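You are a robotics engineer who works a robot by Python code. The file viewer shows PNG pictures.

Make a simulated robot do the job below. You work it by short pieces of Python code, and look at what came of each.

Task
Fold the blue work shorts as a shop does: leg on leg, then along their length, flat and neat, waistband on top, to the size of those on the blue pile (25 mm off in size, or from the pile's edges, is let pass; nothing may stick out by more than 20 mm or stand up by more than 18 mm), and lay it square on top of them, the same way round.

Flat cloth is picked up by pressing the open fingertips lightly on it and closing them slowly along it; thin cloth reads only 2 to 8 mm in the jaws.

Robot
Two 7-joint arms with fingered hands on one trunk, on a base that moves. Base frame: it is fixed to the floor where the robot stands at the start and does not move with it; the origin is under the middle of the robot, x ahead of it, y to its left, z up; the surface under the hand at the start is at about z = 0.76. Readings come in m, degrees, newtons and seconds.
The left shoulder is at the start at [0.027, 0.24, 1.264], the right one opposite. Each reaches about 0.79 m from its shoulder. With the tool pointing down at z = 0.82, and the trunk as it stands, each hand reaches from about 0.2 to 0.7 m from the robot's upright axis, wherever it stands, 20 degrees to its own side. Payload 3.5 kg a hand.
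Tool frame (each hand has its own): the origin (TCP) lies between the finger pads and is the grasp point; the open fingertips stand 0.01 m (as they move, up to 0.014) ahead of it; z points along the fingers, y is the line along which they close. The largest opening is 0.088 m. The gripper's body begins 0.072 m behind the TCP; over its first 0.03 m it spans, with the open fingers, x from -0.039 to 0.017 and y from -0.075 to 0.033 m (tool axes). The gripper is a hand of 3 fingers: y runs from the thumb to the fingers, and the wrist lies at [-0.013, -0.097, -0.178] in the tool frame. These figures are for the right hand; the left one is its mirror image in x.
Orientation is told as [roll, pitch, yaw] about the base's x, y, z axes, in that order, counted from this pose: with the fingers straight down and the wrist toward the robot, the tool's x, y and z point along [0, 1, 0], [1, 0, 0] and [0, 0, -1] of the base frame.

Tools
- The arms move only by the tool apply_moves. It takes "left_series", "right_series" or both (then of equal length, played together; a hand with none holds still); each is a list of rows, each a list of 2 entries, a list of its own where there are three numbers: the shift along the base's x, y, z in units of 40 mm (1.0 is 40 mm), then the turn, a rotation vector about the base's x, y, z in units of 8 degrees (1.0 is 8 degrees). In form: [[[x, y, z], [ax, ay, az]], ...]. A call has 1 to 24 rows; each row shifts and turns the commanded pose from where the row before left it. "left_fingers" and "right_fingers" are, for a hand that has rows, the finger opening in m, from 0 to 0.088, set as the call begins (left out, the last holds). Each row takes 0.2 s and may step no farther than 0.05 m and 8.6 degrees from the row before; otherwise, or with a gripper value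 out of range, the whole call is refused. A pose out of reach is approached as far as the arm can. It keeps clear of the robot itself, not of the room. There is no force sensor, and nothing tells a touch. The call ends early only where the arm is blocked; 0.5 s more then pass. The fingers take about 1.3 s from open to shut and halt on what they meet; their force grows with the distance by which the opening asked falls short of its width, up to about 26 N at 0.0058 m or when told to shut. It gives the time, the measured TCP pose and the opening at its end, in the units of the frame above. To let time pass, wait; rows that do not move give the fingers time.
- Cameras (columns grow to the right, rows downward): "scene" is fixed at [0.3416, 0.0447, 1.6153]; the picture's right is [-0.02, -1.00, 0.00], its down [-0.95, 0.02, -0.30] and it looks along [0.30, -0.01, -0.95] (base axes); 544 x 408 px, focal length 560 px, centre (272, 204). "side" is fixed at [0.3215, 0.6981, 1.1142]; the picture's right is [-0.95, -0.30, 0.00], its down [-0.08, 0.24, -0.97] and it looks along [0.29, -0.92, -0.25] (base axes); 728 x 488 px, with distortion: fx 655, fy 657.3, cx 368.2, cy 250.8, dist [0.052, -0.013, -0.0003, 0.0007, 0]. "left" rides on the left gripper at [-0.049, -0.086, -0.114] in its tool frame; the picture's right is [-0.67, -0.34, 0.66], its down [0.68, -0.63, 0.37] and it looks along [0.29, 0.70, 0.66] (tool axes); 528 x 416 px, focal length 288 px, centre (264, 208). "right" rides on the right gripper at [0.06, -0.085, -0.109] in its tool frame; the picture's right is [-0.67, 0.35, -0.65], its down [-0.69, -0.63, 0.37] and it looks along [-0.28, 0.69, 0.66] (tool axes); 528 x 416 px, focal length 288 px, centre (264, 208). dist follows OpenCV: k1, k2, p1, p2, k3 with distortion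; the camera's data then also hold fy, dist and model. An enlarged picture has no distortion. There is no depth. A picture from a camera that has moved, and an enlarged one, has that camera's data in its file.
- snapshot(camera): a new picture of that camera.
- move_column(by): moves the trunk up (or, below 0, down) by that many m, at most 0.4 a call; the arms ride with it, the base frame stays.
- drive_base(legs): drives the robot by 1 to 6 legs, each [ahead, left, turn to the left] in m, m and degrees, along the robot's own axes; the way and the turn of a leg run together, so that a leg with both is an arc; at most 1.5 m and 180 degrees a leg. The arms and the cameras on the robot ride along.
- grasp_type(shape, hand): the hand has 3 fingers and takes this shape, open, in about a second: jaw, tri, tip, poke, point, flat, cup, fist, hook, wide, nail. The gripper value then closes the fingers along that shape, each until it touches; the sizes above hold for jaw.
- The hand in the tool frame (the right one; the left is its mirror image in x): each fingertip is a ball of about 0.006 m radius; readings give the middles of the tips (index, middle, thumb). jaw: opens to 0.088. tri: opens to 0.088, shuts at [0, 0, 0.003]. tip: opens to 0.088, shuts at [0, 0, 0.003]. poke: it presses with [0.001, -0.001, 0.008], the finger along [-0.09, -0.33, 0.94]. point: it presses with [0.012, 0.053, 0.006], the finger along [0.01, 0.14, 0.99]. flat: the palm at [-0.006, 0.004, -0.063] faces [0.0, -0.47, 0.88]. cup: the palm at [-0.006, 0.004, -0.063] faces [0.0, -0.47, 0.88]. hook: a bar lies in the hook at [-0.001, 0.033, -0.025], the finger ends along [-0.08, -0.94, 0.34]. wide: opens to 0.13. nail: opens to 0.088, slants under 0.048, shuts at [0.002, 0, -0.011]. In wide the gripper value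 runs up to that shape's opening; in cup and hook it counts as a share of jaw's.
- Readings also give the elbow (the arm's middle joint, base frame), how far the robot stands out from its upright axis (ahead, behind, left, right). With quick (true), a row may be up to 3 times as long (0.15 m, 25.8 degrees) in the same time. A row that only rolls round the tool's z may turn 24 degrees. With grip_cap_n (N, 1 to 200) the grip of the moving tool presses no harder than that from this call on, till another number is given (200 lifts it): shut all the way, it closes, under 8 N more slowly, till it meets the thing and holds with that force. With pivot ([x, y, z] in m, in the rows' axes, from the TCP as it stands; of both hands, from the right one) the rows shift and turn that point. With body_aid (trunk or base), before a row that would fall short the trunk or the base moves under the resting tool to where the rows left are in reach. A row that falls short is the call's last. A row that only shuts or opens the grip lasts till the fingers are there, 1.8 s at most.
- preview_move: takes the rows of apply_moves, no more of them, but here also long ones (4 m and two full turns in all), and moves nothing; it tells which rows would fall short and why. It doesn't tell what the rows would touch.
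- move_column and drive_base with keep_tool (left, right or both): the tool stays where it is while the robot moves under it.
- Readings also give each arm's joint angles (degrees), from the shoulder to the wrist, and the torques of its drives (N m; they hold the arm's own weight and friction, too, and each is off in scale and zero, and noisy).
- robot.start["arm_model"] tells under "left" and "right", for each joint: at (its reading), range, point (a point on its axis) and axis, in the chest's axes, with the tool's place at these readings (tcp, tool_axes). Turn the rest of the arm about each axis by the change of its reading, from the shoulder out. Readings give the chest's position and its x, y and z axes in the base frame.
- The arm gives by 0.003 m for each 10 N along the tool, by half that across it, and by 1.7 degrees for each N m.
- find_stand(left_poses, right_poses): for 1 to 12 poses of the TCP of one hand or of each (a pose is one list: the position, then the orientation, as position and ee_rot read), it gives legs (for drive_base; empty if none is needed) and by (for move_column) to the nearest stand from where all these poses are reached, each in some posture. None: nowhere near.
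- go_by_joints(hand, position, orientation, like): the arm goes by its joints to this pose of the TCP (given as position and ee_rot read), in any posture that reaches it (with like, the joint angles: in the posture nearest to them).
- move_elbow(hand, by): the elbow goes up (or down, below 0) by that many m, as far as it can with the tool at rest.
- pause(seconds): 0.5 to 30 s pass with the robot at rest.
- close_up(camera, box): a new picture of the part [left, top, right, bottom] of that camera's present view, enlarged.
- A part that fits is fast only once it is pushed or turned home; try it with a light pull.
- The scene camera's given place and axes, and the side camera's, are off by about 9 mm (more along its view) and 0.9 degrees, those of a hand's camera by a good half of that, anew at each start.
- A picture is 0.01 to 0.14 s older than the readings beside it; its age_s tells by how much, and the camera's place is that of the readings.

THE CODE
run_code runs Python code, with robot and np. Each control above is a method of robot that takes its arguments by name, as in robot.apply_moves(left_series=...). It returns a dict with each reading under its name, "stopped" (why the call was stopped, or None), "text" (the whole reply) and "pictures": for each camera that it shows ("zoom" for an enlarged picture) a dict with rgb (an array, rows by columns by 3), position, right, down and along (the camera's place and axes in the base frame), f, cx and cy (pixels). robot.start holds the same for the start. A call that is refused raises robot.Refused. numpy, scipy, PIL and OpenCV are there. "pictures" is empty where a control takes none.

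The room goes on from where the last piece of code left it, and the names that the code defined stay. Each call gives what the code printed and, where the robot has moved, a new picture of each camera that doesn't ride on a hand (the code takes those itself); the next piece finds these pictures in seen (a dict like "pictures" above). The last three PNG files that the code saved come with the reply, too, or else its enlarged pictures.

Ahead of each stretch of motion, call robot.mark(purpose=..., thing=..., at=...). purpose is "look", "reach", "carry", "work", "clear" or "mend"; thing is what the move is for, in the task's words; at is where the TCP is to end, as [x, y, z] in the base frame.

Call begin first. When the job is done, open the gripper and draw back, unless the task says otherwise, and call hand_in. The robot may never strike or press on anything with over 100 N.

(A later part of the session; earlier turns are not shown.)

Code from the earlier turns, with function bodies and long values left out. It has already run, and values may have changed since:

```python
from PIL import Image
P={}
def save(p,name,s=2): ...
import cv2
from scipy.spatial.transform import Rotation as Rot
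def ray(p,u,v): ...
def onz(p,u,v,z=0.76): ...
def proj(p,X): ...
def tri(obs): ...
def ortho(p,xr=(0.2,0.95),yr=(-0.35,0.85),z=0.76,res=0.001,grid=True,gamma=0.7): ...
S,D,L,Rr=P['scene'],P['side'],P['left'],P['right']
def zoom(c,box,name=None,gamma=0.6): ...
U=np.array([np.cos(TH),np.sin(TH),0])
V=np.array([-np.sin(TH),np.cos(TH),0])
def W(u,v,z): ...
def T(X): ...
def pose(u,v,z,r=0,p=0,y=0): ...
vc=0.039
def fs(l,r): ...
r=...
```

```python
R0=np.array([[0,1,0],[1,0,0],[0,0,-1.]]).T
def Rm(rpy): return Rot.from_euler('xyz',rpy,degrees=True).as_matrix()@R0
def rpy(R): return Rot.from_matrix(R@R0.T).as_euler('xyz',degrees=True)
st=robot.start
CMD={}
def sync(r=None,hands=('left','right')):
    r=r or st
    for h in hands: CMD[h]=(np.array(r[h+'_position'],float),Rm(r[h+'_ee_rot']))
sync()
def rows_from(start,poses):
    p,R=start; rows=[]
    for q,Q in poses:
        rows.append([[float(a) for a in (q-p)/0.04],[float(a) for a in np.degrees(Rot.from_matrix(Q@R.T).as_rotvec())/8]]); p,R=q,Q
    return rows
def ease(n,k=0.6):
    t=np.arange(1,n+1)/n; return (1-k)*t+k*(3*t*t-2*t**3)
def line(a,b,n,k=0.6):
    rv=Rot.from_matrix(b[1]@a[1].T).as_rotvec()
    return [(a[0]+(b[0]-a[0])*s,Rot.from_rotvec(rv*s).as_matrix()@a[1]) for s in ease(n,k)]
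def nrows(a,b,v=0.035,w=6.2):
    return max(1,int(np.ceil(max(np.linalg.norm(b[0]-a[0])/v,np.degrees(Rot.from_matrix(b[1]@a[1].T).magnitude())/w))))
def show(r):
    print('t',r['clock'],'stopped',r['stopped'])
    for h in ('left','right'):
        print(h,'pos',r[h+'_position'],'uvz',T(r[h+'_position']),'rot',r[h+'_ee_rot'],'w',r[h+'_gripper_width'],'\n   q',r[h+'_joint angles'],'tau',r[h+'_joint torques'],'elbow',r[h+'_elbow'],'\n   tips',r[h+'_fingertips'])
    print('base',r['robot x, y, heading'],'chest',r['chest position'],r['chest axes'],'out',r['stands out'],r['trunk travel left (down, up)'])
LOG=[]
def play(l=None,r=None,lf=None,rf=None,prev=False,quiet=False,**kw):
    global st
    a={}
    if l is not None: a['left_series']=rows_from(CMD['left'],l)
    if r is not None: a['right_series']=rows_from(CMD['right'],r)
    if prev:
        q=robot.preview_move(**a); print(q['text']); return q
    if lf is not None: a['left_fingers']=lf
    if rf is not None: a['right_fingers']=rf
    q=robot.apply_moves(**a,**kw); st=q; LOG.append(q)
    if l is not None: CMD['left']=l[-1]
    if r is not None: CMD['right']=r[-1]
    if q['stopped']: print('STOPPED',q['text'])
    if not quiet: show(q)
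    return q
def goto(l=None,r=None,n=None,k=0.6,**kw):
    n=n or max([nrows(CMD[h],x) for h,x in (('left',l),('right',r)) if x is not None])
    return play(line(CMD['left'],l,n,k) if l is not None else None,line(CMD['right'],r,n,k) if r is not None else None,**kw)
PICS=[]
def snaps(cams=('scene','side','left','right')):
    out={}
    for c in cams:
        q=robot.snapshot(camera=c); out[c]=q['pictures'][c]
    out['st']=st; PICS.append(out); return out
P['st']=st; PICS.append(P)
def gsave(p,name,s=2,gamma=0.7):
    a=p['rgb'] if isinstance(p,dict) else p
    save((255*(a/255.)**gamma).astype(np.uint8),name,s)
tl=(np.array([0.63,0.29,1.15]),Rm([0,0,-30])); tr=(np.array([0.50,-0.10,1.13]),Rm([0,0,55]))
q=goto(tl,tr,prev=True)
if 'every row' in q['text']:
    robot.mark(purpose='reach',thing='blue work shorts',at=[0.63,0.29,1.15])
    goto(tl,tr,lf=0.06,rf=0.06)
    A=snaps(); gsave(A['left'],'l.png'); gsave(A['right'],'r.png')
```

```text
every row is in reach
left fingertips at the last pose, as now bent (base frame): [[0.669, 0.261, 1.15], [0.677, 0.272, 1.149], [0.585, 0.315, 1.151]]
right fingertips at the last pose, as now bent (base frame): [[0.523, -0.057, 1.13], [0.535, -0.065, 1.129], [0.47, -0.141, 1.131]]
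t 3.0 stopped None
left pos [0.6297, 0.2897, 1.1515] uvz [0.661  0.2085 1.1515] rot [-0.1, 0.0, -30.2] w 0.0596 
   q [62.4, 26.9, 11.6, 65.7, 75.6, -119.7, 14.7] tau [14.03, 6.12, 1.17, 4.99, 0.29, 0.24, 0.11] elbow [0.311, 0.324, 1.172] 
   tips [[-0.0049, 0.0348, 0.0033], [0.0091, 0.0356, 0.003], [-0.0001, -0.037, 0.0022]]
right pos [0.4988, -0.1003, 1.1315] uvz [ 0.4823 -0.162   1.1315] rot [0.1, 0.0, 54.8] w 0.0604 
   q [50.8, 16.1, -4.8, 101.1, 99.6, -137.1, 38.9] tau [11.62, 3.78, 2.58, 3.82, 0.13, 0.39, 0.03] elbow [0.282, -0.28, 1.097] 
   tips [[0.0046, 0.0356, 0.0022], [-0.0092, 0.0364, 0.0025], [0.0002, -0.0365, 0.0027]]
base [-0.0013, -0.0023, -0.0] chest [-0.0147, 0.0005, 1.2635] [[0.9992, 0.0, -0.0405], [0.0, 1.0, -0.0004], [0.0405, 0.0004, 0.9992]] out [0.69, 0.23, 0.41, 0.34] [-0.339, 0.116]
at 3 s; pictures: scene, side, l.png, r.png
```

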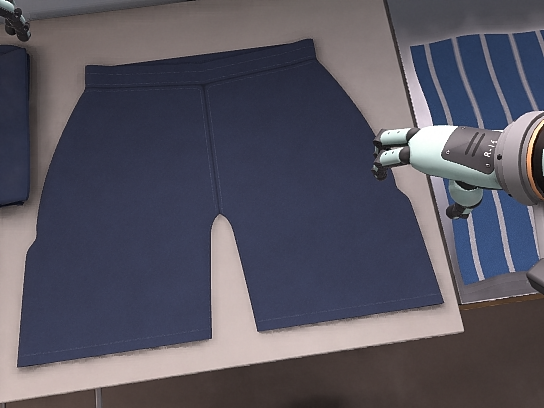

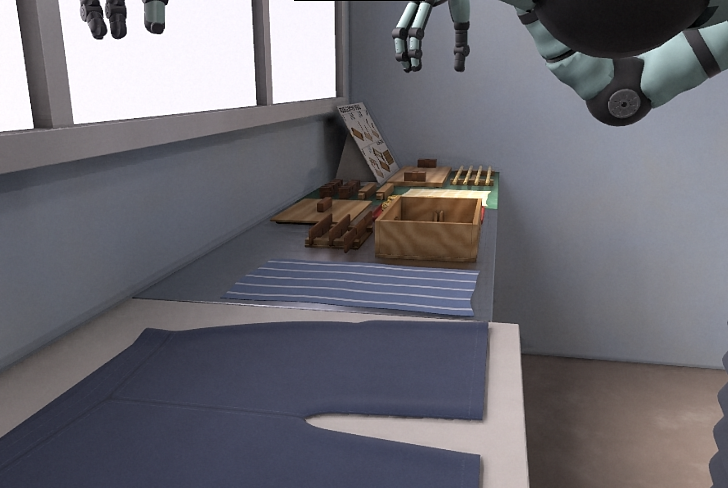

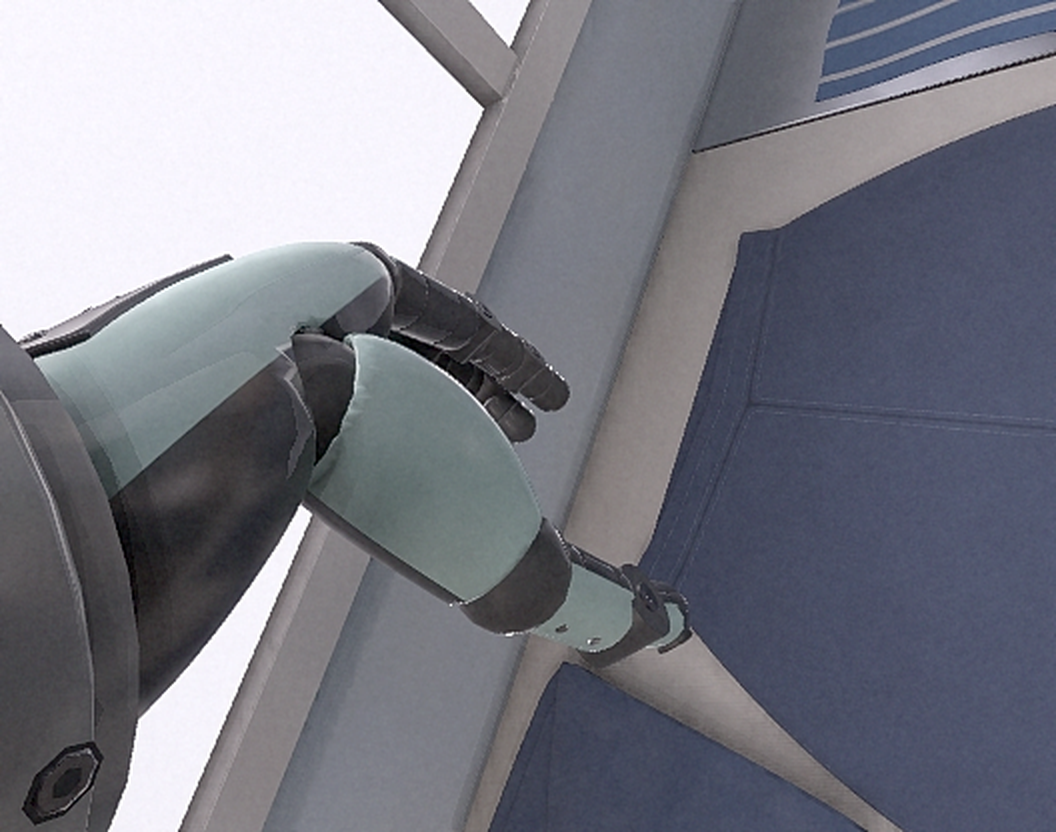

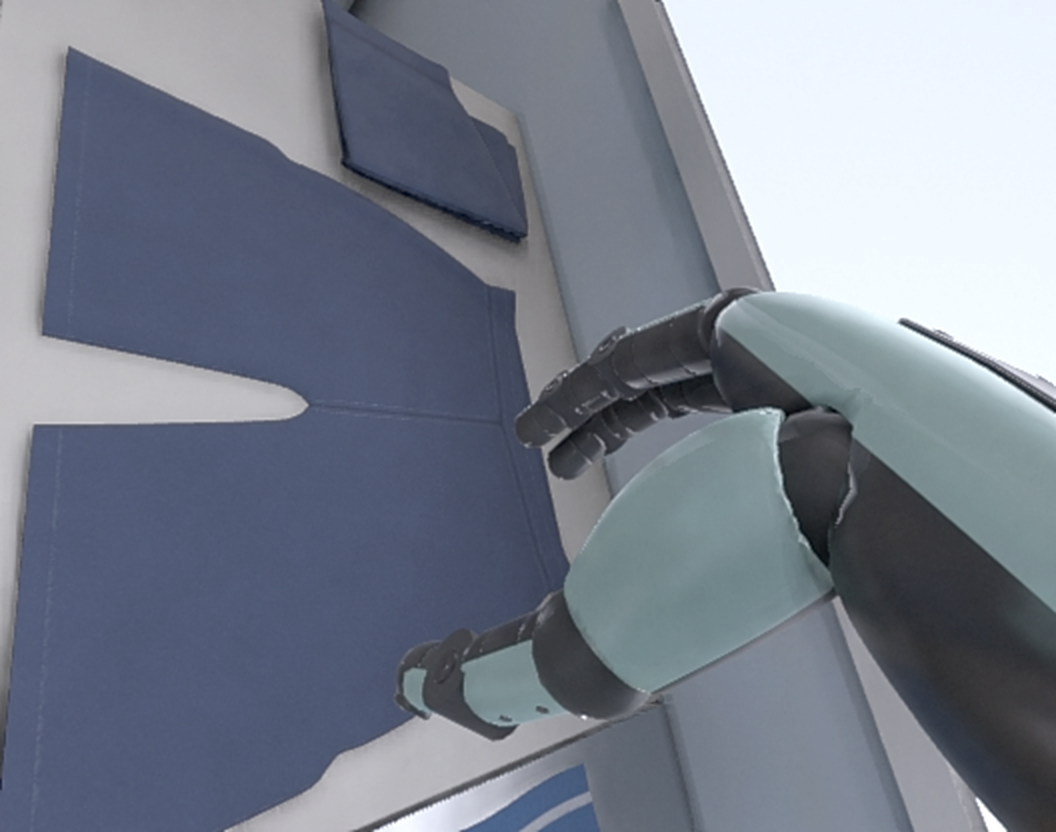

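```python
zp=zoom('right',(130,0,300,134),'z1.png'); 
Image.fromarray(ortho(zp,xr=(0.5,1.0),yr=(0.3,0.8),z=0.785,res=0.0006)).save('o1.png')
Image.fromarray(ortho(A['right'],z=0.765)).save('o2.png')
ZP1=zp
```

```text
at 3 s; pictures: z1.png, o1.png, o2.png
```

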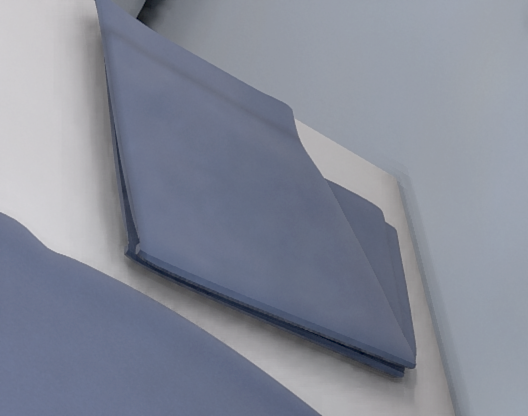

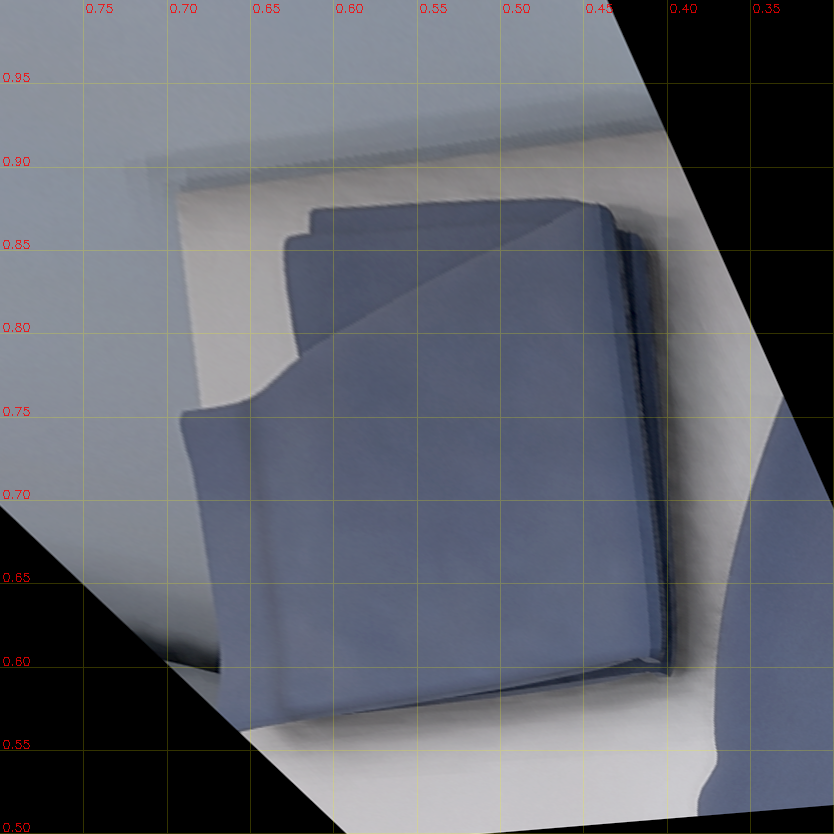

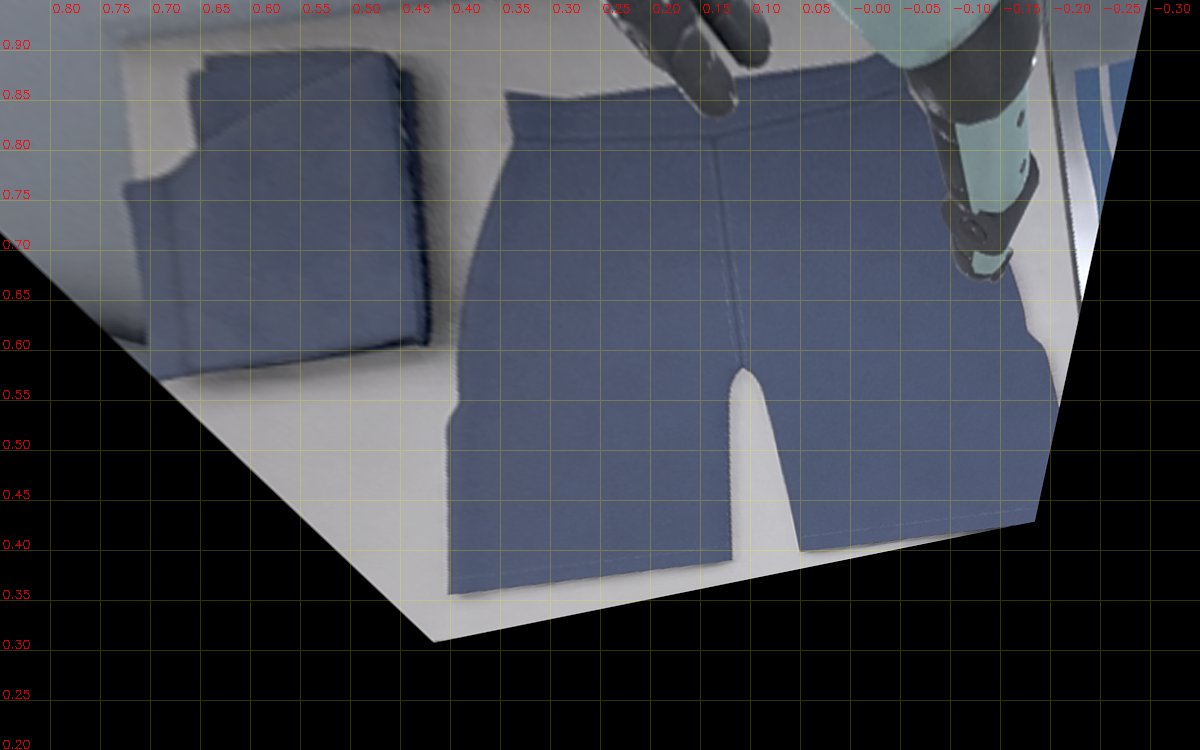

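```python
def tipsW(s,h):
    return np.array(s[h+'_position'])+np.array(s[h+'_fingertips'])@Rm(s[h+'_ee_rot']).T
def crop(p,c,r=24,s=8,marks=(),gamma=0.6):
    a=p['rgb']; u0,v0=int(round(c[0]))-r,int(round(c[1]))-r
    M=np.array([[s,0,-u0*s+(s-1)/2],[0,s,-v0*s+(s-1)/2]],float)
    im=cv2.warpAffine(a,M,(2*r*s,2*r*s),flags=cv2.INTER_CUBIC)
    im=(255*(im/255.)**gamma).astype(np.uint8).copy()
    for m in marks:
        cv2.drawMarker(im,(int((m[0]-u0)*s),int((m[1]-v0)*s)),(255,0,0),cv2.MARKER_CROSS,10,1)
    cv2.putText(im,'%d,%d'%(u0,v0),(3,14),0,0.5,(0,255,0),1)
    return im
def montage(ims,nc):
    while len(ims)%nc: ims.append(np.zeros_like(ims[0]))
    return np.vstack([np.hstack(ims[i:i+nc]) for i in range(0,len(ims),nc)])
ims=[]
for pic,c,h in [(A,'scene','right'),(A,'scene','left'),(P,'scene','left'),(P,'scene','right'),(A,'side','right'),(A,'side','left'),(P,'side','left'),(P,'side','right')]:
    uv=proj(pic[c],tipsW(pic['st'],h)); print(c,h,uv.round(1).tolist())
    ims.append(crop(pic[c],uv[:2].mean(0),20,8,uv)); ims.append(crop(pic[c],uv[2],20,8,uv))
Image.fromarray(montage(ims,4)).save('m.png')
```

```text
scene right [[391.7, 178.8], [398.5, 166.9], [463.0, 217.5]]
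scene left [[34.1, 39.0], [22.7, 32.1], [-16.9, 94.7]]
scene left [[82.6, 288.1], [68.8, 287.8], [69.0, 389.1]]
scene right [[459.9, 138.0], [472.0, 137.8], [477.7, 229.6]]
side right [[410.0, 68.9], [401.8, 69.4], [452.5, 70.0]]
side left [[111.3, 33.2], [91.3, 31.7], [147.2, 25.7]]
side left [[411.5, 196.9], [405.8, 200.4], [553.9, 203.2]]
side right [[379.8, 111.0], [382.3, 111.3], [454.6, 110.7]]
at 3 s; pictures: m.png
```

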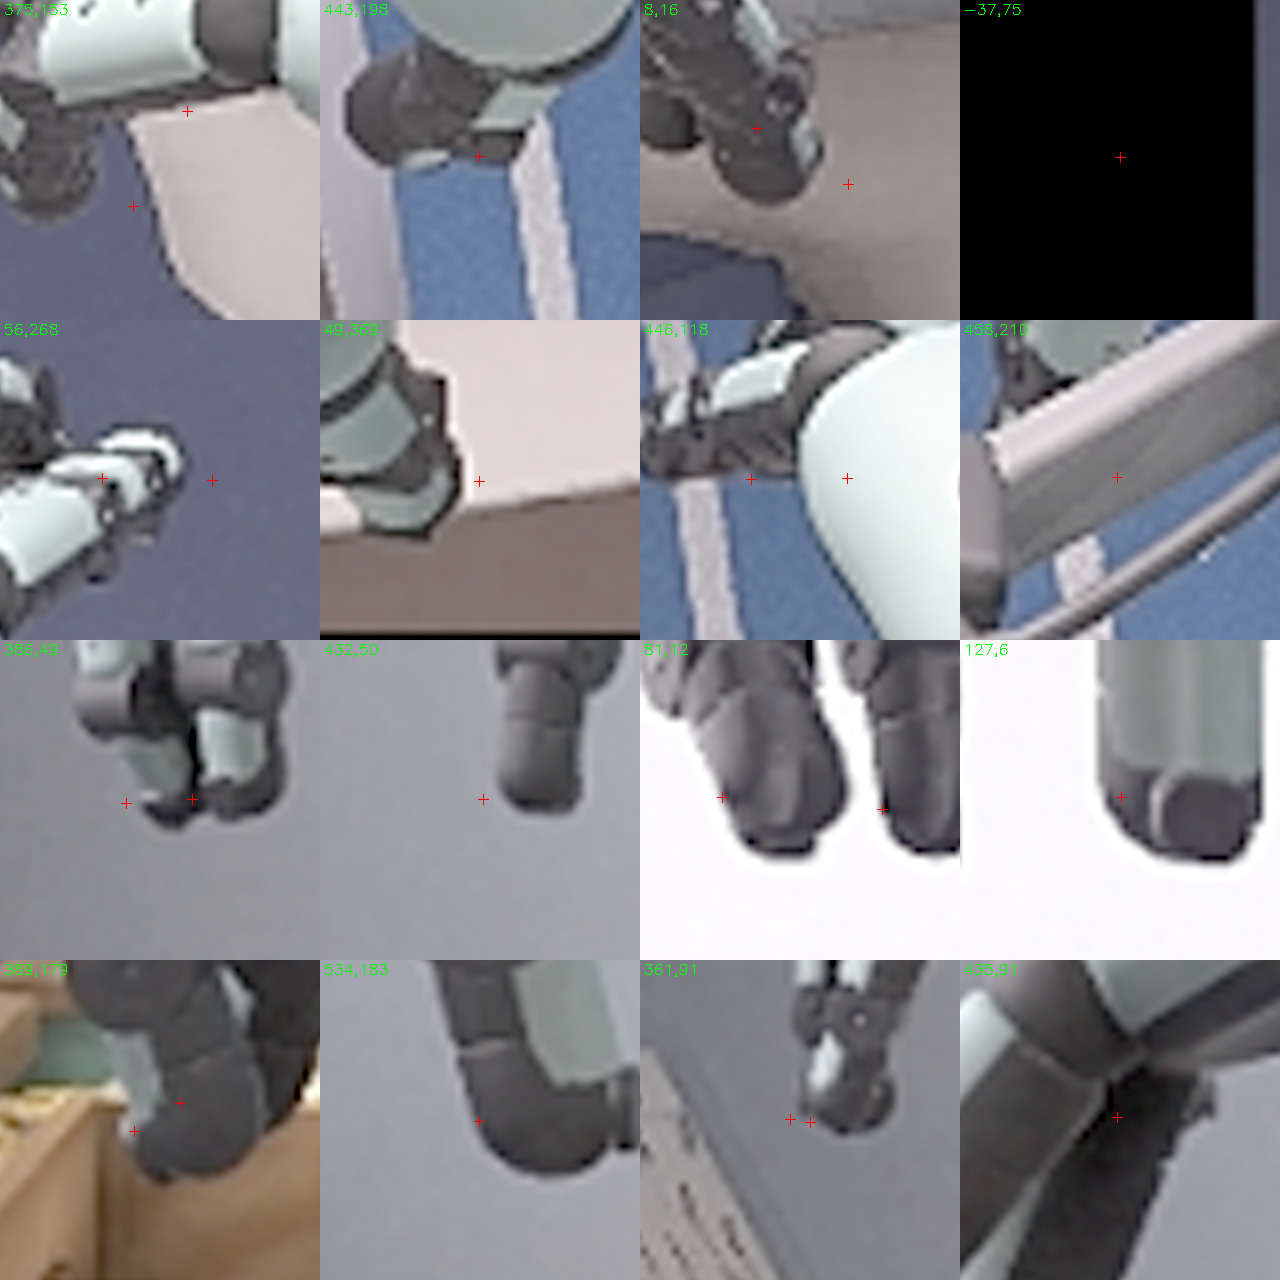

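```python
from scipy.optimize import least_squares
CAL={c:np.zeros(6) for c in ('scene','side','left','right')}
def fix(p,c,cal=None,ref=None):
    # correction in the camera's own axes (ref: full picture for a zoom)
    x=(cal or CAL)[c]; ref=ref or p
    B=np.array([ref['right'],ref['down'],ref['along']],float).T
    dR=Rot.from_rotvec(B@x[3:]).as_matrix(); q=dict(p)
    q['position']=np.array(p['position'])+B@x[:3]
    for k in ('right','down','along'): q[k]=dR@np.array(p[k],float)
    return q
TIP=[(A,'scene','right',0,380.6,174.5),(A,'scene','right',2,451.8,212.4),(A,'scene','left',0,23.6,35.4),(A,'scene','left',1,11.8,29.5),(P,'scene','left',2,60.2,389.6),(P,'scene','left',0,72.9,286.8),
(A,'side','right',0,416.4,66.5),(A,'side','right',1,407.5,67.8),(A,'side','right',2,459.5,66.9),(A,'side','left',1,99.1,31.4),(A,'side','left',0,117.9,31.4),(A,'side','left',2,155.8,24.8),(P,'side','left',2,563.4,201.8),(P,'side','left',1,412.8,199),(P,'side','right',0,386.6,108.5)]
OBS={'crotch':[(A,'right',154.5,203),(P,'left',408,137.5),(P,'scene',220,213.5),(P,'side',305,419)],
'hLo':[(A,'right',34.5,23),(P,'left',340,399.5),(A,'scene',17.5,366.5)],
'hLi':[(A,'right',21.5,167.5),(P,'left',526,232),(P,'scene',211.5,338.5),(P,'side',480,454.5)],
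'hRi':[(A,'right',17,212.5),(P,'scene',258,331),(P,'side',483.5,419)],
'hRo':[(P,'scene',443.5,302.5),(P,'side',488,322.5)],
'wL':[(A,'right',257.5,145.5),(P,'scene',85.5,65)],
'wR':[(A,'left',370.5,116),(P,'left',365,7.5),(P,'right',186,123.5),(P,'scene',312.5,39),(P,'side',146,328)],
'fly':[(A,'right',249.5,211),(A,'left',375.5,202),(P,'left',322,96.5),(P,'right',68,58.5),(P,'scene',204,85),(P,'side',109,400)],
'tNR':[(P,'scene',464,331.5),(P,'side',518.5,324)],
'tFR':[(A,'left',346.5,76),(P,'right',251.5,145.5),(P,'side',133,298)],
'pW':[(A,'right',223.5,34),(P,'left',163,280)],
'pF':[(A,'right',263,116),(A,'left',282,330.5),(P,'scene',25.5,48.5)],
'pN':[(A,'right',171.5,80),(P,'scene',27,199.5)]}
def BA(verbose=True):
    global CAL,PTS
    names=list(OBS); cams=list(CAL)
    X0=np.array([tri([(fix(pi[c],c),u,v) for pi,c,u,v in OBS[n]])[0] for n in names])
    def res(x,pr=False):
        cal={c:x[6*i:6*i+6] for i,c in enumerate(cams)}; X=x[24:].reshape(-1,3); out=[]
        for c in cams:
            s=1 if c in('scene','side') else 0.55
            out+=list(cal[c][:3]/(np.array([.005,.005,.008])*s))+list(cal[c][3:]/(np.radians(0.55)*s))
        for pi,c,h,i,u,v in TIP:
            e=proj(fix(pi[c],c,cal),tipsW(pi['st'],h)[i])-[u,v]; out+=list(e/1.5)
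            if pr: print('tip',c,h,i,e.round(1))
        for n,Xn in zip(names,X):
            es=[proj(fix(pi[c],c,cal),Xn)-[u,v] for pi,c,u,v in OBS[n]]
            for e in es: out+=list(e/0.7)
            if pr: print(n,Xn.round(4),T(Xn).round(4),np.round(es,1).tolist())
        return np.array(out)
    s=least_squares(res,np.r_[np.concatenate([CAL[c] for c in cams]),X0.ravel()],loss='soft_l1',x_scale=0.01)
    CAL={c:s.x[6*i:6*i+6] for i,c in enumerate(cams)}; PTS=dict(zip(names,s.x[24:].reshape(-1,3)))
    res(s.x,verbose)
    for c in cams: print(c,CAL[c][:3]*1000,np.degrees(CAL[c][3:]))
BA()
```

```text
tip scene right 0 [0.8 0.1]
tip scene right 2 [0.8 0.4]
tip scene left 0 [-0.5  1. ]
tip scene left 1 [-0.1  0. ]
tip scene left 2 [-0.1 -2.6]
tip scene left 0 [ 0.7 -0.9]
tip side right 0 [0.3 0. ]
tip side right 1 [ 1.  -0.8]
tip side right 2 [-0.2  0.5]
tip side left 1 [-0.5 -0.8]
tip side left 0 [0.6 0.6]
tip side left 2 [-1.1 -0.3]
tip side left 2 [0.  0.3]
tip side left 1 [1.2 0.4]
tip side right 0 [-0.5  0.3]
crotch [0.5893 0.1115 0.7638] [0.5986 0.0367 0.7638] [[-0.4, -0.2], [0.4, 0.5], [0.3, 0.1], [-1.2, -0.4]]
hLo [0.3647 0.4033 0.7691] [0.4124 0.3544 0.7691] [[-0.1, -0.1], [0.2, 0.2], [0.0, -0.7]]
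hLi [0.3982 0.1237 0.7645] [0.4105 0.0728 0.7645] [[0.1, -0.1], [0.0, -0.1], [-0.1, -0.7], [0.6, 0.1]]
hRi [0.4057 0.0548 0.765 ] [0.4094 0.0035 0.765 ] [[0.0, 0.1], [-0.1, 0.4], [-0.2, -0.1]]
hRo [ 0.4406 -0.2239  0.7693] [ 0.4091 -0.2774  0.7693] [[0.0, 0.4], [-0.4, -0.1]]
wL [0.8549 0.34   0.7752] [0.8908 0.2302 0.7752] [[-0.9, -0.3], [0.2, -0.4]]
wR [ 0.9014 -0.0476  0.7712] [ 0.8883 -0.1602  0.7712] [[-0.7, 0.1], [0.4, -0.0], [-0.1, -0.2], [-0.2, -1.0], [1.5, 0.3]]
fly [0.8156 0.14   0.7652] [0.8267 0.0366 0.7652] [[0.1, 0.3], [-0.6, -0.3], [-0.9, 0.8], [0.1, 0.3], [-0.1, 0.9], [0.1, -0.2]]
tNR [ 0.3986 -0.2519  0.7617] [ 0.3639 -0.2999  0.7617] [[0.0, 0.1], [-0.1, -0.0]]
tFR [ 1.027  -0.1794  0.761 ] [ 0.9965 -0.3067  0.761 ] [[0.3, -0.5], [0.1, -0.4], [-0.1, 0.3]]
pW [0.7565 0.6859 0.794 ] [0.8365 0.5857 0.794 ] [[0.1, -0.0], [0.1, 0.0]]
pF [0.8757 0.4369 0.7942] [0.9236 0.3237 0.7942] [[0.2, 0.3], [0.1, -0.3], [-0.4, 0.2]]
pN [0.6092 0.4065 0.7915] [0.6554 0.327  0.7915] [[2.5, 0.2], [-0.1, 0.8]]
scene [ 6.9044  3.3656 -0.1025] [-0.0052  0.2551  0.2911]
side [-2.5248 -1.4913  1.8373] [-0.2497 -0.3868  0.0319]
left [-0.2226  3.0466  0.1257] [-0.1001 -0.303  -0.1187]
right [ 1.267  -0.8179  5.7051] [0.0363 0.3172 0.3027]
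at 3 s; pictures: none, as the robot has not moved
```

```python
robot.mark(purpose='reach',thing='blue work shorts',at=[0.63,0.29,0.90])
st=robot.move_column(by=-0.25); LOG.append(st); show(st); print(st['text'][:400]); sync()
B=snaps(); gsave(B['left'],'l.png'); gsave(B['right'],'r.png')
```

```text
t 6.7 stopped None
left pos [0.6272, 0.2892, 0.9042] uvz [0.6585 0.2083 0.9042] rot [-0.1, -0.2, -30.0] w 0.0596 
   q [67.6, 63.3, -11.3, 95.3, 107.2, -106.5, 36.7] tau [10.43, 7.82, 5.18, 1.56, 0.04, 0.33, 0.09] elbow [0.331, 0.457, 0.926] 
   tips [[-0.0049, 0.0348, 0.0033], [0.0091, 0.0356, 0.003], [-0.0001, -0.037, 0.0022]]
right pos [0.4973, -0.101, 0.8837] uvz [ 0.4807 -0.1625  0.8837] rot [0.0, -0.1, 55.0] w 0.0604 
   q [80.0, 64.4, -36.3, 124.5, 108.7, -90.4, 47.0] tau [9.45, 5.25, 5.41, -0.04, -0.16, 0.37, -0.01] elbow [0.356, -0.44, 0.961] 
   tips [[0.0046, 0.0356, 0.0022], [-0.0092, 0.0364, 0.0025], [0.0002, -0.0365, 0.0027]]
base [-0.0014, -0.0023, -0.0] chest [0.0777, 0.0003, 0.995] [[0.9377, -0.0001, -0.3474], [0.0, 1.0, -0.0003], [0.3474, 0.0003, 0.9377]] out [0.69, 0.24, 0.53, 0.51] [-0.089, 0.366]
clock: 6.7
left_position: [0.6272, 0.2892, 0.9042]
left_ee_rot: [-0.1, -0.2, -30.0]
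left_gripper_width: 0.0596
left_shape: jaw
left_fingertips: [[-0.0049, 0.0348, 0.0033], [0.0091, 0.0356, 0.003], [-0.0001, -0.037, 0.0022]]
left_joint angles: [67.6, 63.3, -11.3, 95.3, 107.2, -106.5, 36.7]
left_joint torques: [10.43, 7.82, 5.18, 1.56, 0.04, 0.33, 0.09]
left_elbow: [0.331, 0.457, 0.926]
right_positi
at 7 s; pictures: scene, side, l.png, r.png
```

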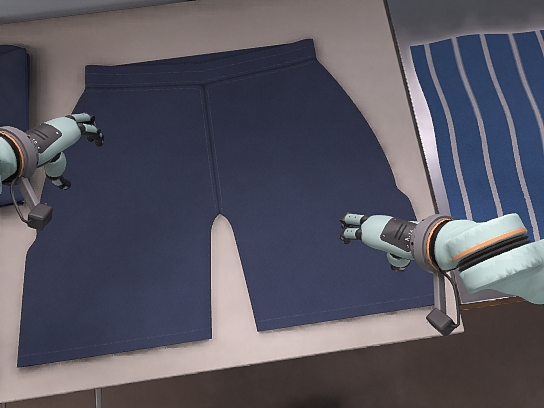

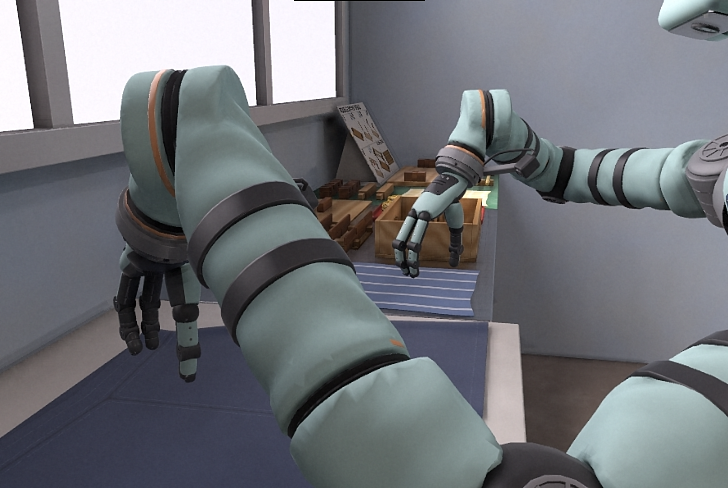

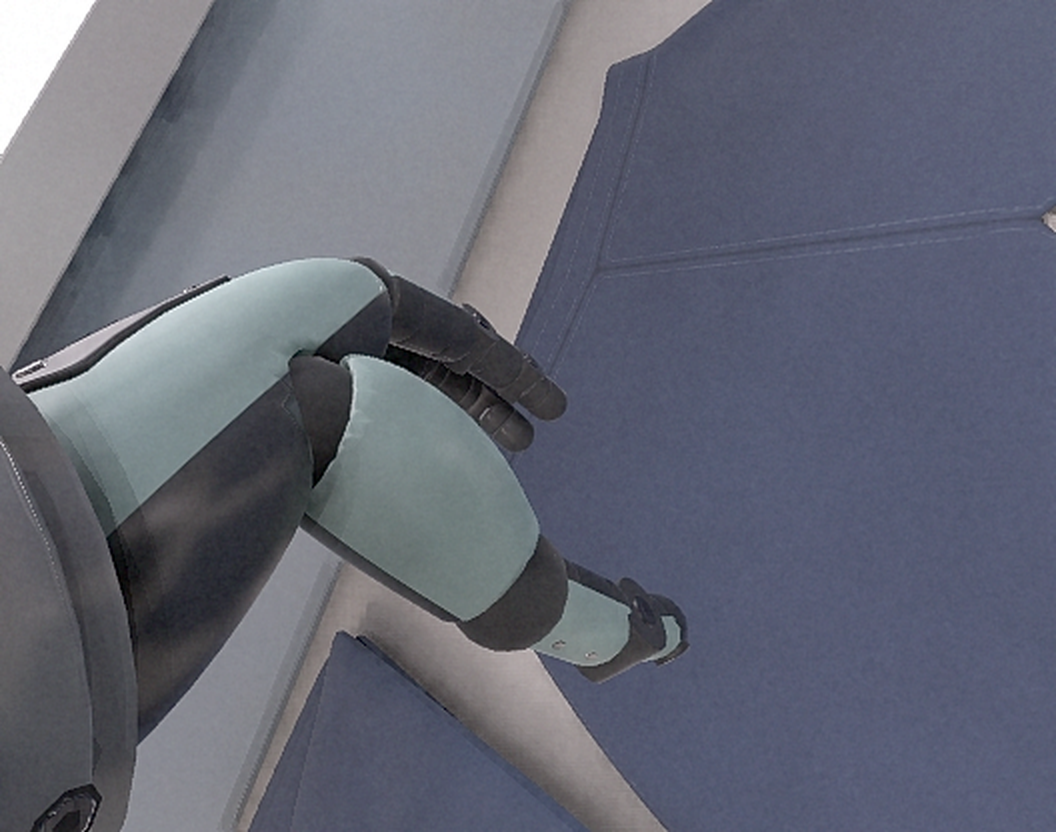

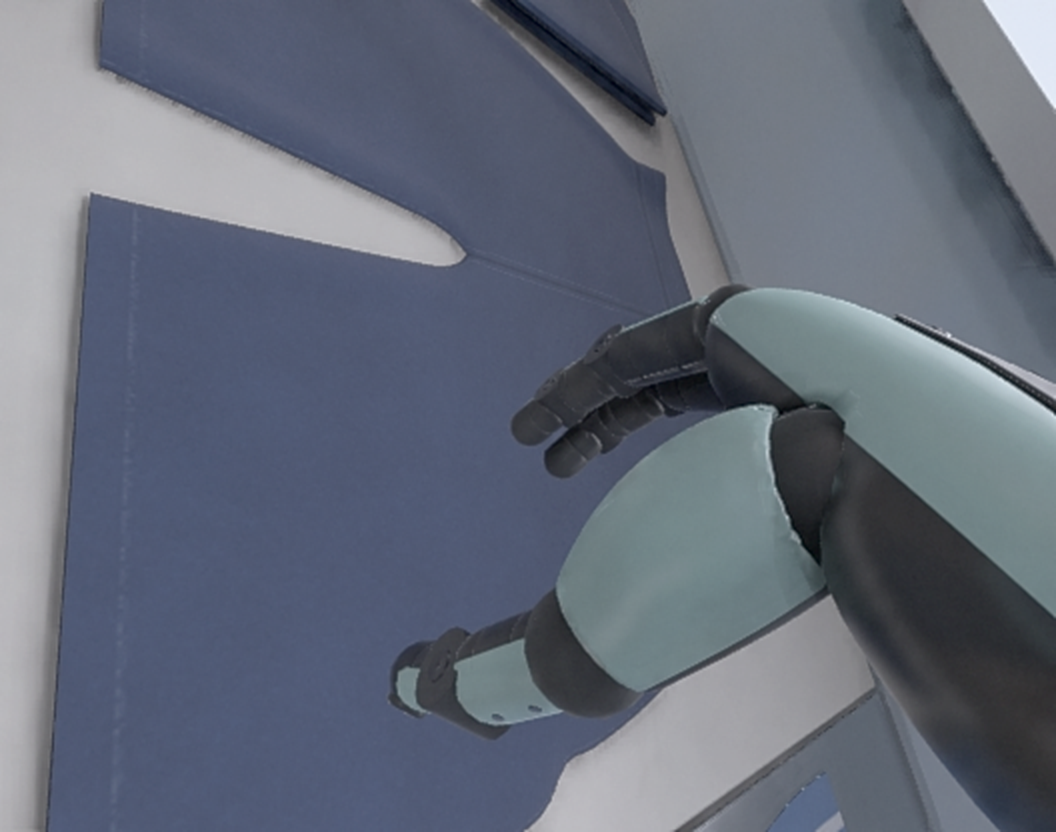

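```python
import time
def Rz(d): return Rot.from_euler('z',d,degrees=True).as_matrix()
def Rax(a,d): return Rot.from_rotvec(np.asarray(a)*np.radians(d)).as_matrix()
def TP(u,v,z,yaw=0,ru=0,rv=0):
    # table-frame pose: yaw about z, then tilt about the table's u and v axes
    return (W(u,v,z),Rax(U,ru)@Rax(V,rv)@Rz(yaw+7.2)@R0)
def asif(ps,stand):
    # pose as it would lie relative to the present base if the base stood at stand=(u,v,phi)
    bx,by,bh=st['robot x, y, heading']; b=W(stand[0],stand[1],0); M=Rz(bh-(stand[2]+7.2))
    return (np.array([bx,by,0])+M@(ps[0]-b),M@ps[1])
def pv(l,r):
    a={}
    if l is not None:a['left_series']=rows_from(CMD['left'],l)
    if r is not None:a['right_series']=rows_from(CMD['right'],r)
    q=robot.preview_move(**a); return [x for x in q['text'].split('\n') if 'fingertips at' not in x]
import re
def brief(t):
    if 'every row' in t[0]: return 'OK'
    return ' / '.join(re.sub(r'; (the last pose|no clear|with body).*','',x)[:120] for x in t)
vc=0.037
def f1(s,yl=-90,yr=90):
    # s: -1 start, 0 apex, 1 end
    return TP(0.868,vc+0.165*s,0.772+0.16*(1-abs(s)),yl),TP(0.437,vc+0.28*s,0.772+0.28*(1-abs(s)),yr)
t0=time.time()
for yl in (-90,-45):
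 for ub in (0.06,0.11):
  for vb in (-0.12,-0.03,0.06):
    for ph in (-15,-30,-45):
        ps=[f1(s,yl) for s in (-0.8,-1,-0.75,-0.5,-0.25,0)]
        t=pv([asif(p[0],(ub,vb,ph)) for p in ps],[asif(p[1],(ub,vb,ph)) for p in ps])
        print(yl,ub,vb,ph,brief(t))
print(time.time()-t0)
```

```text
-90 0.06 -0.12 -15 left hand would fall short: row 1, 2, 3, 4, 5, 6 (row 1: the arm is stretched; short by 0.035 m and 9.0 degrees / right hand would fall short: row 5, 6 (row 5: the arm would meet the other arm; short by 0.019 m and 0.0 degrees; anothe
-90 0.06 -0.12 -30 left hand would fall short: row 6 (row 6: the arm is stretched; short by 0.057 m and 0.0 degrees / right hand would fall short: row 5, 6 (row 5: the arm would meet the other arm; short by 0.048 m and 0.0 degrees
-90 0.06 -0.12 -45 left hand would fall short: row 6 (row 6: the arm is stretched; short by 0.016 m and 0.0 degrees / right hand would fall short: row 4, 5, 6 (row 4: the arm would meet the robot's body; short by 0.031 m and 0.0 degrees
-90 0.06 -0.03 -15 left hand would fall short: row 1, 2, 3, 4, 5, 6 (row 1: the arm is stretched; short by 0.057 m and 11.0 degrees
-90 0.06 -0.03 -30 left hand would fall short: row 2, 3, 6 (row 2: the arm is stretched; short by 0.046 m and 0.0 degrees / right hand would fall short: row 6 (row 6: the arm would meet the robot's body; short by 0.031 m and 0.0 degrees; anothe
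-90 0.06 -0.03 -45 right hand would fall short: row 5, 6 (row 5: the arm would meet the robot's body; short by 0.042 m and 0.0 degrees
-90 0.06 0.06 -15 left hand would fall short: row 1, 2, 3, 4, 5, 6 (row 1: the arm is stretched; short by 0.094 m and 13.0 degrees
-90 0.06 0.06 -30 left hand would fall short: row 1, 2, 3, 4, 5, 6 (row 1: the arm is stretched; short by 0.022 m and 4.0 degrees
-90 0.06 0.06 -45 right hand would fall short: row 6 (row 6: the arm would meet the robot's body; short by 0.037 m and 0.0 degrees; anothe
-90 0.11 -0.12 -15 left hand would fall short: row 6 (row 6: the arm would meet the other arm; short by 0.029 m and 0.0 degrees; another po / right hand would fall short: row 6 (row 6: the arm would meet the other arm; short by 0.034 m and 0.0 degrees; another p
-90 0.11 -0.12 -30 right hand would fall short: row 5, 6 (row 5: the arm would meet the other arm; short by 0.025 m and 0.0 degrees
-90 0.11 -0.12 -45 right hand would fall short: row 4, 5, 6 (row 4: the arm would meet the robot's body; short by 0.003 m and 0.0 degrees
-90 0.11 -0.03 -15 left hand would fall short: row 1, 2, 3 (row 1: the arm is stretched; short by 0.008 m and 2.0 degrees; another posture  / right hand would fall short: row 6 (row 6: the arm would meet the robot's body; short by 0.028 m and 0.0 degrees
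-90 0.11 -0.03 -30 right hand would fall short: row 6 (row 6: the arm would meet the robot's body; short by 0.034 m and 0.0 degrees
-90 0.11 -0.03 -45 right hand would fall short: row 6 (row 6: the arm would meet the other arm; short by 0.085 m and 0.0 degrees
-90 0.11 0.06 -15 left hand would fall short: row 1, 2, 3, 4, 5, 6 (row 1: the arm is stretched; short by 0.045 m and 7.0 degrees
-90 0.11 0.06 -30 OK
-90 0.11 0.06 -45 OK
-45 0.06 -0.12 -15 OK
-45 0.06 -0.12 -30 right hand would fall short: row 6 (row 6: the arm would meet the robot's body; short by 0.085 m and 0.0 degrees
-45 0.06 -0.12 -45 right hand would fall short: row 4, 5, 6 (row 4: the arm would meet the robot's body; short by 0.031 m and 0.0 degrees
-45 0.06 -0.03 -15 left hand would fall short: row 2 (row 2: the arm is stretched; short by 0.012 m and 0.0 degrees; another posture of the
-45 0.06 -0.03 -30 OK
-45 0.06 -0.03 -45 right hand would fall short: row 5, 6 (row 5: the arm would meet the robot's body; short by 0.042 m and 0.0 degrees
-45 0.06 0.06 -15 left hand would fall short: row 1, 2, 3, 4 (row 1: the arm is stretched; short by 0.035 m and 0.0 degrees; another postu
-45 0.06 0.06 -30 OK
-45 0.06 0.06 -45 right hand would fall short: row 6 (row 6: the arm would meet the robot's body; short by 0.037 m and 0.0 degrees; anothe
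-45 0.11 -0.12 -15 OK
-45 0.11 -0.12 -30 right hand would fall short: row 6 (row 6: the arm would meet the other arm; short by 0.074 m and 0.0 degrees
-45 0.11 -0.12 -45 right hand would fall short: row 4, 5, 6 (row 4: the arm would meet the robot's body; short by 0.003 m and 0.0 degrees
-45 0.11 -0.03 -15 right hand would fall short: row 6 (row 6: the arm would meet the robot's body; short by 0.028 m and 0.0 degrees
-45 0.11 -0.03 -30 right hand would fall short: row 6 (row 6: the arm would meet the robot's body; short by 0.034 m and 0.0 degrees
-45 0.11 -0.03 -45 right hand would fall short: row 6 (row 6: the arm would meet the robot's body; short by 0.06 m and 0.0 degrees
-45 0.11 0.06 -15 OK
-45 0.11 0.06 -30 OK
-45 0.11 0.06 -45 OK
43.206220626831055
at 7 s; pictures: scene, side
```

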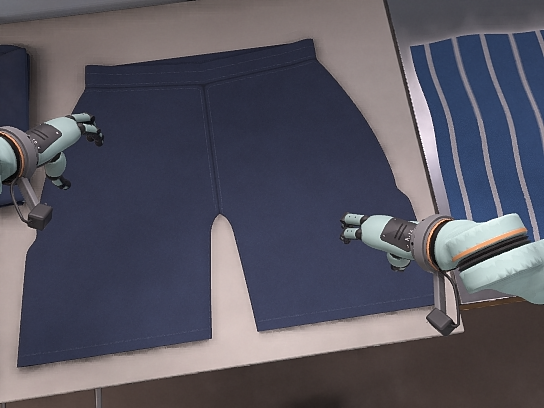

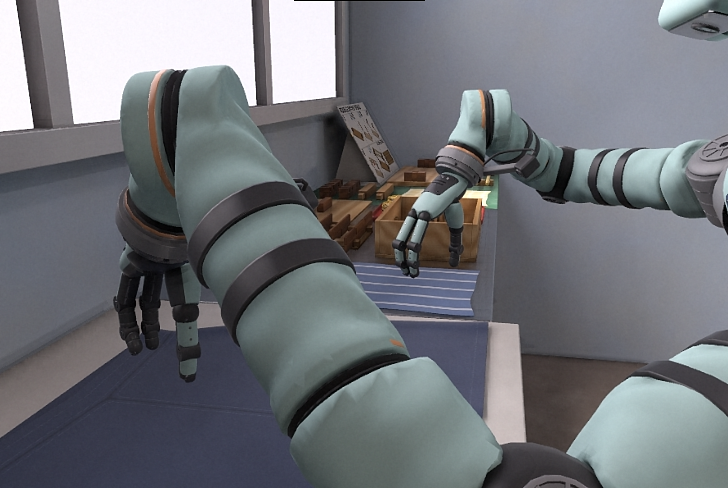

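```python
def TQ(u,v,z,yaw=0,tilt=0,ru=0):
    # tilt: about the closing line, >0 puts the fingertips away from the robot for yaw -90
    R=Rz(yaw+7.2)@R0; R=Rax(R[:,1],tilt)@R
    return (W(u,v,z),Rax(U,ru)@R)
print(TQ(0,0,0,-90,15)[1][:,2])
def f1(s,yl=-75,yr=90,tl=12):
    return TQ(0.868,vc+0.165*s,0.772+0.16*(1-abs(s)),yl,tl),TQ(0.437,vc+0.28*s,0.772+0.28*(1-abs(s)),yr)
def chain(items):
    return [asif(p[0],s) for p,s in items],[asif(p[1],s) for p,s in items]
for s1 in [(0.06,0.06,-30),(0.06,0.0,-25),(0.08,0.03,-25),(0.08,0.06,-25),(0.08,0.1,-30),(0.08,0.12,-35),(0.06,0.12,-35)]:
    print(s1,brief(pv(*chain([(f1(s),s1) for s in (-0.8,-1,-0.75,-0.5,-0.25,0,0.1,0.2,0.3,0.4,0.5)]))))
s1=(0.08,0.06,-28)
for ub in (0.05,0.09):
  for vb in (0.2,0.28,0.36):
    for ph in (-10,-20,-30,-40):
        s2=(ub,vb,ph); sm=tuple((np.array(s1)+s2)/2)
        it=[(f1(s),s1) for s in (-0.8,-1,-0.5,0)]+[(f1(0),sm)]+[(f1(s),s2) for s in (0,0.25,0.5,0.75,1)]
        print(s2,brief(pv(*chain(it))))
```

```text
[ 0.2568  0.0324 -0.9659]
(0.06, 0.06, -30) right hand would fall short: row 10, 11 (row 10: the arm would meet the robot's body; short by 0.006 m and 0.0 degrees
(0.06, 0.0, -25) right hand would fall short: row 10, 11 (row 10: the arm would meet the robot's body; short by 0.038 m and 0.0 degrees
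(0.08, 0.03, -25) right hand would fall short: row 11 (row 11: the arm would meet the robot's body; short by 0.03 m and 0.0 degrees
(0.08, 0.06, -25) OK
(0.08, 0.1, -30) OK
(0.08, 0.12, -35) OK
(0.06, 0.12, -35) OK
(0.05, 0.2, -10) left hand would fall short: row 6, 7, 8, 9, 10 (row 6: the arm is stretched; short by 0.179 m and 8.0 degrees
(0.05, 0.2, -20) left hand would fall short: row 6, 7 (row 6: the arm is stretched; short by 0.064 m and 2.0 degrees; another posture of 
(0.05, 0.2, -30) OK
(0.05, 0.2, -40) right hand would fall short: row 9, 10 (row 9: the arm would meet the robot's body; short by 0.011 m and 0.0 degrees
(0.05, 0.28, -10) left hand would fall short: row 5, 6, 7, 8, 9, 10 (row 5: the arm is stretched; short by 0.02 m and 1.0 degrees / right hand would fall short: row 6 (row 6: joint 5 at its end (1 is at the shoulder); short by 0.077 m and 4.0 degrees; 
(0.05, 0.28, -20) left hand would fall short: row 6, 7, 8, 9 (row 6: the arm is stretched; short by 0.136 m and 3.0 degrees; another postu / right hand would fall short: row 6 (row 6: joint 5 at its end (1 is at the shoulder); short by 0.035 m and 1.0 degrees; 
(0.05, 0.28, -30) left hand would fall short: row 6, 7 (row 6: the arm is stretched; short by 0.042 m and 0.0 degrees; another posture of 
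(0.05, 0.28, -40) OK
(0.05, 0.36, -10) left hand would fall short: row 5, 6, 7, 8, 9, 10 (row 5: the arm is stretched; short by 0.051 m and 2.0 degrees / right hand would fall short: row 6, 7 (row 6: joint 5 at its end (1 is at the shoulder); short by 0.172 m and 7.0 degree
(0.05, 0.36, -20) left hand would fall short: row 5, 6, 7, 8, 9, 10 (row 5: the arm is stretched; short by 0.009 m and 0.0 degrees / right hand would fall short: row 6, 7 (row 6: joint 5 at its end (1 is at the shoulder); short by 0.125 m and 2.0 degree
(0.05, 0.36, -30) left hand would fall short: row 6, 7, 8, 9 (row 6: the arm is stretched; short by 0.108 m and 1.0 degrees; another postu / right hand would fall short: row 6, 7 (row 6: joint 5 at its end (1 is at the shoulder); short by 0.089 m and 0.0 degree
(0.05, 0.36, -40) left hand would fall short: row 6, 7 (row 6: the arm is stretched; short by 0.034 m and 3.0 degrees; another posture of  / right hand would fall short: row 6 (row 6: joint 5 at its end (1 is at the shoulder); short by 0.057 m and 3.0 degrees; 
(0.09, 0.2, -10) left hand would fall short: row 6, 7, 8 (row 6: the arm is stretched; short by 0.098 m and 4.0 degrees; another posture 
(0.09, 0.2, -20) OK
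(0.09, 0.2, -30) OK
(0.09, 0.2, -40) right hand would fall short: row 10 (row 10: the arm would meet the robot's body; short by 0.073 m and 0.0 degrees
(0.09, 0.28, -10) left hand would fall short: row 6, 7, 8, 9, 10 (row 6: the arm is stretched; short by 0.194 m and 7.0 degrees; another p / right hand would fall short: row 6, 7 (row 6: joint 5 at its end (1 is at the shoulder); short by 0.09 m and 5.0 degrees
(0.09, 0.28, -20) left hand would fall short: row 6, 7 (row 6: the arm is stretched; short by 0.073 m and 2.0 degrees; another posture of  / right hand would fall short: row 6 (row 6: joint 5 at its end (1 is at the shoulder); short by 0.049 m and 1.0 degrees; 
(0.09, 0.28, -30) right hand would fall short: row 6 (row 6: joint 5 at its end (1 is at the shoulder); short by 0.02 m and 0.0 degrees; a
(0.09, 0.28, -40) OK
(0.09, 0.36, -10) left hand would fall short: row 5, 6, 7, 8, 9, 10 (row 5: the arm is stretched; short by 0.016 m and 1.0 degrees / right hand would fall short: row 6, 7 (row 6: joint 5 at its end (1 is at the shoulder); short by 0.179 m and 8.0 degree
(0.09, 0.36, -20) left hand would fall short: row 6, 7, 8, 9 (row 6: the arm is stretched; short by 0.165 m and 3.0 degrees; another postu / right hand would fall short: row 6, 7 (row 6: joint 5 at its end (1 is at the shoulder); short by 0.131 m and 2.0 degree
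(0.09, 0.36, -30) left hand would fall short: row 6, 7 (row 6: the arm is stretched; short by 0.063 m and 0.0 degrees; another posture of  / right hand would fall short: row 6, 7 (row 6: joint 5 at its end (1 is at the shoulder); short by 0.095 m and 1.0 degree
(0.09, 0.36, -40) right hand would fall short: row 6, 7 (row 6: joint 5 at its end (1 is at the shoulder); short by 0.068 m and 4.0 degree
at 7 s; pictures: scene, side
```

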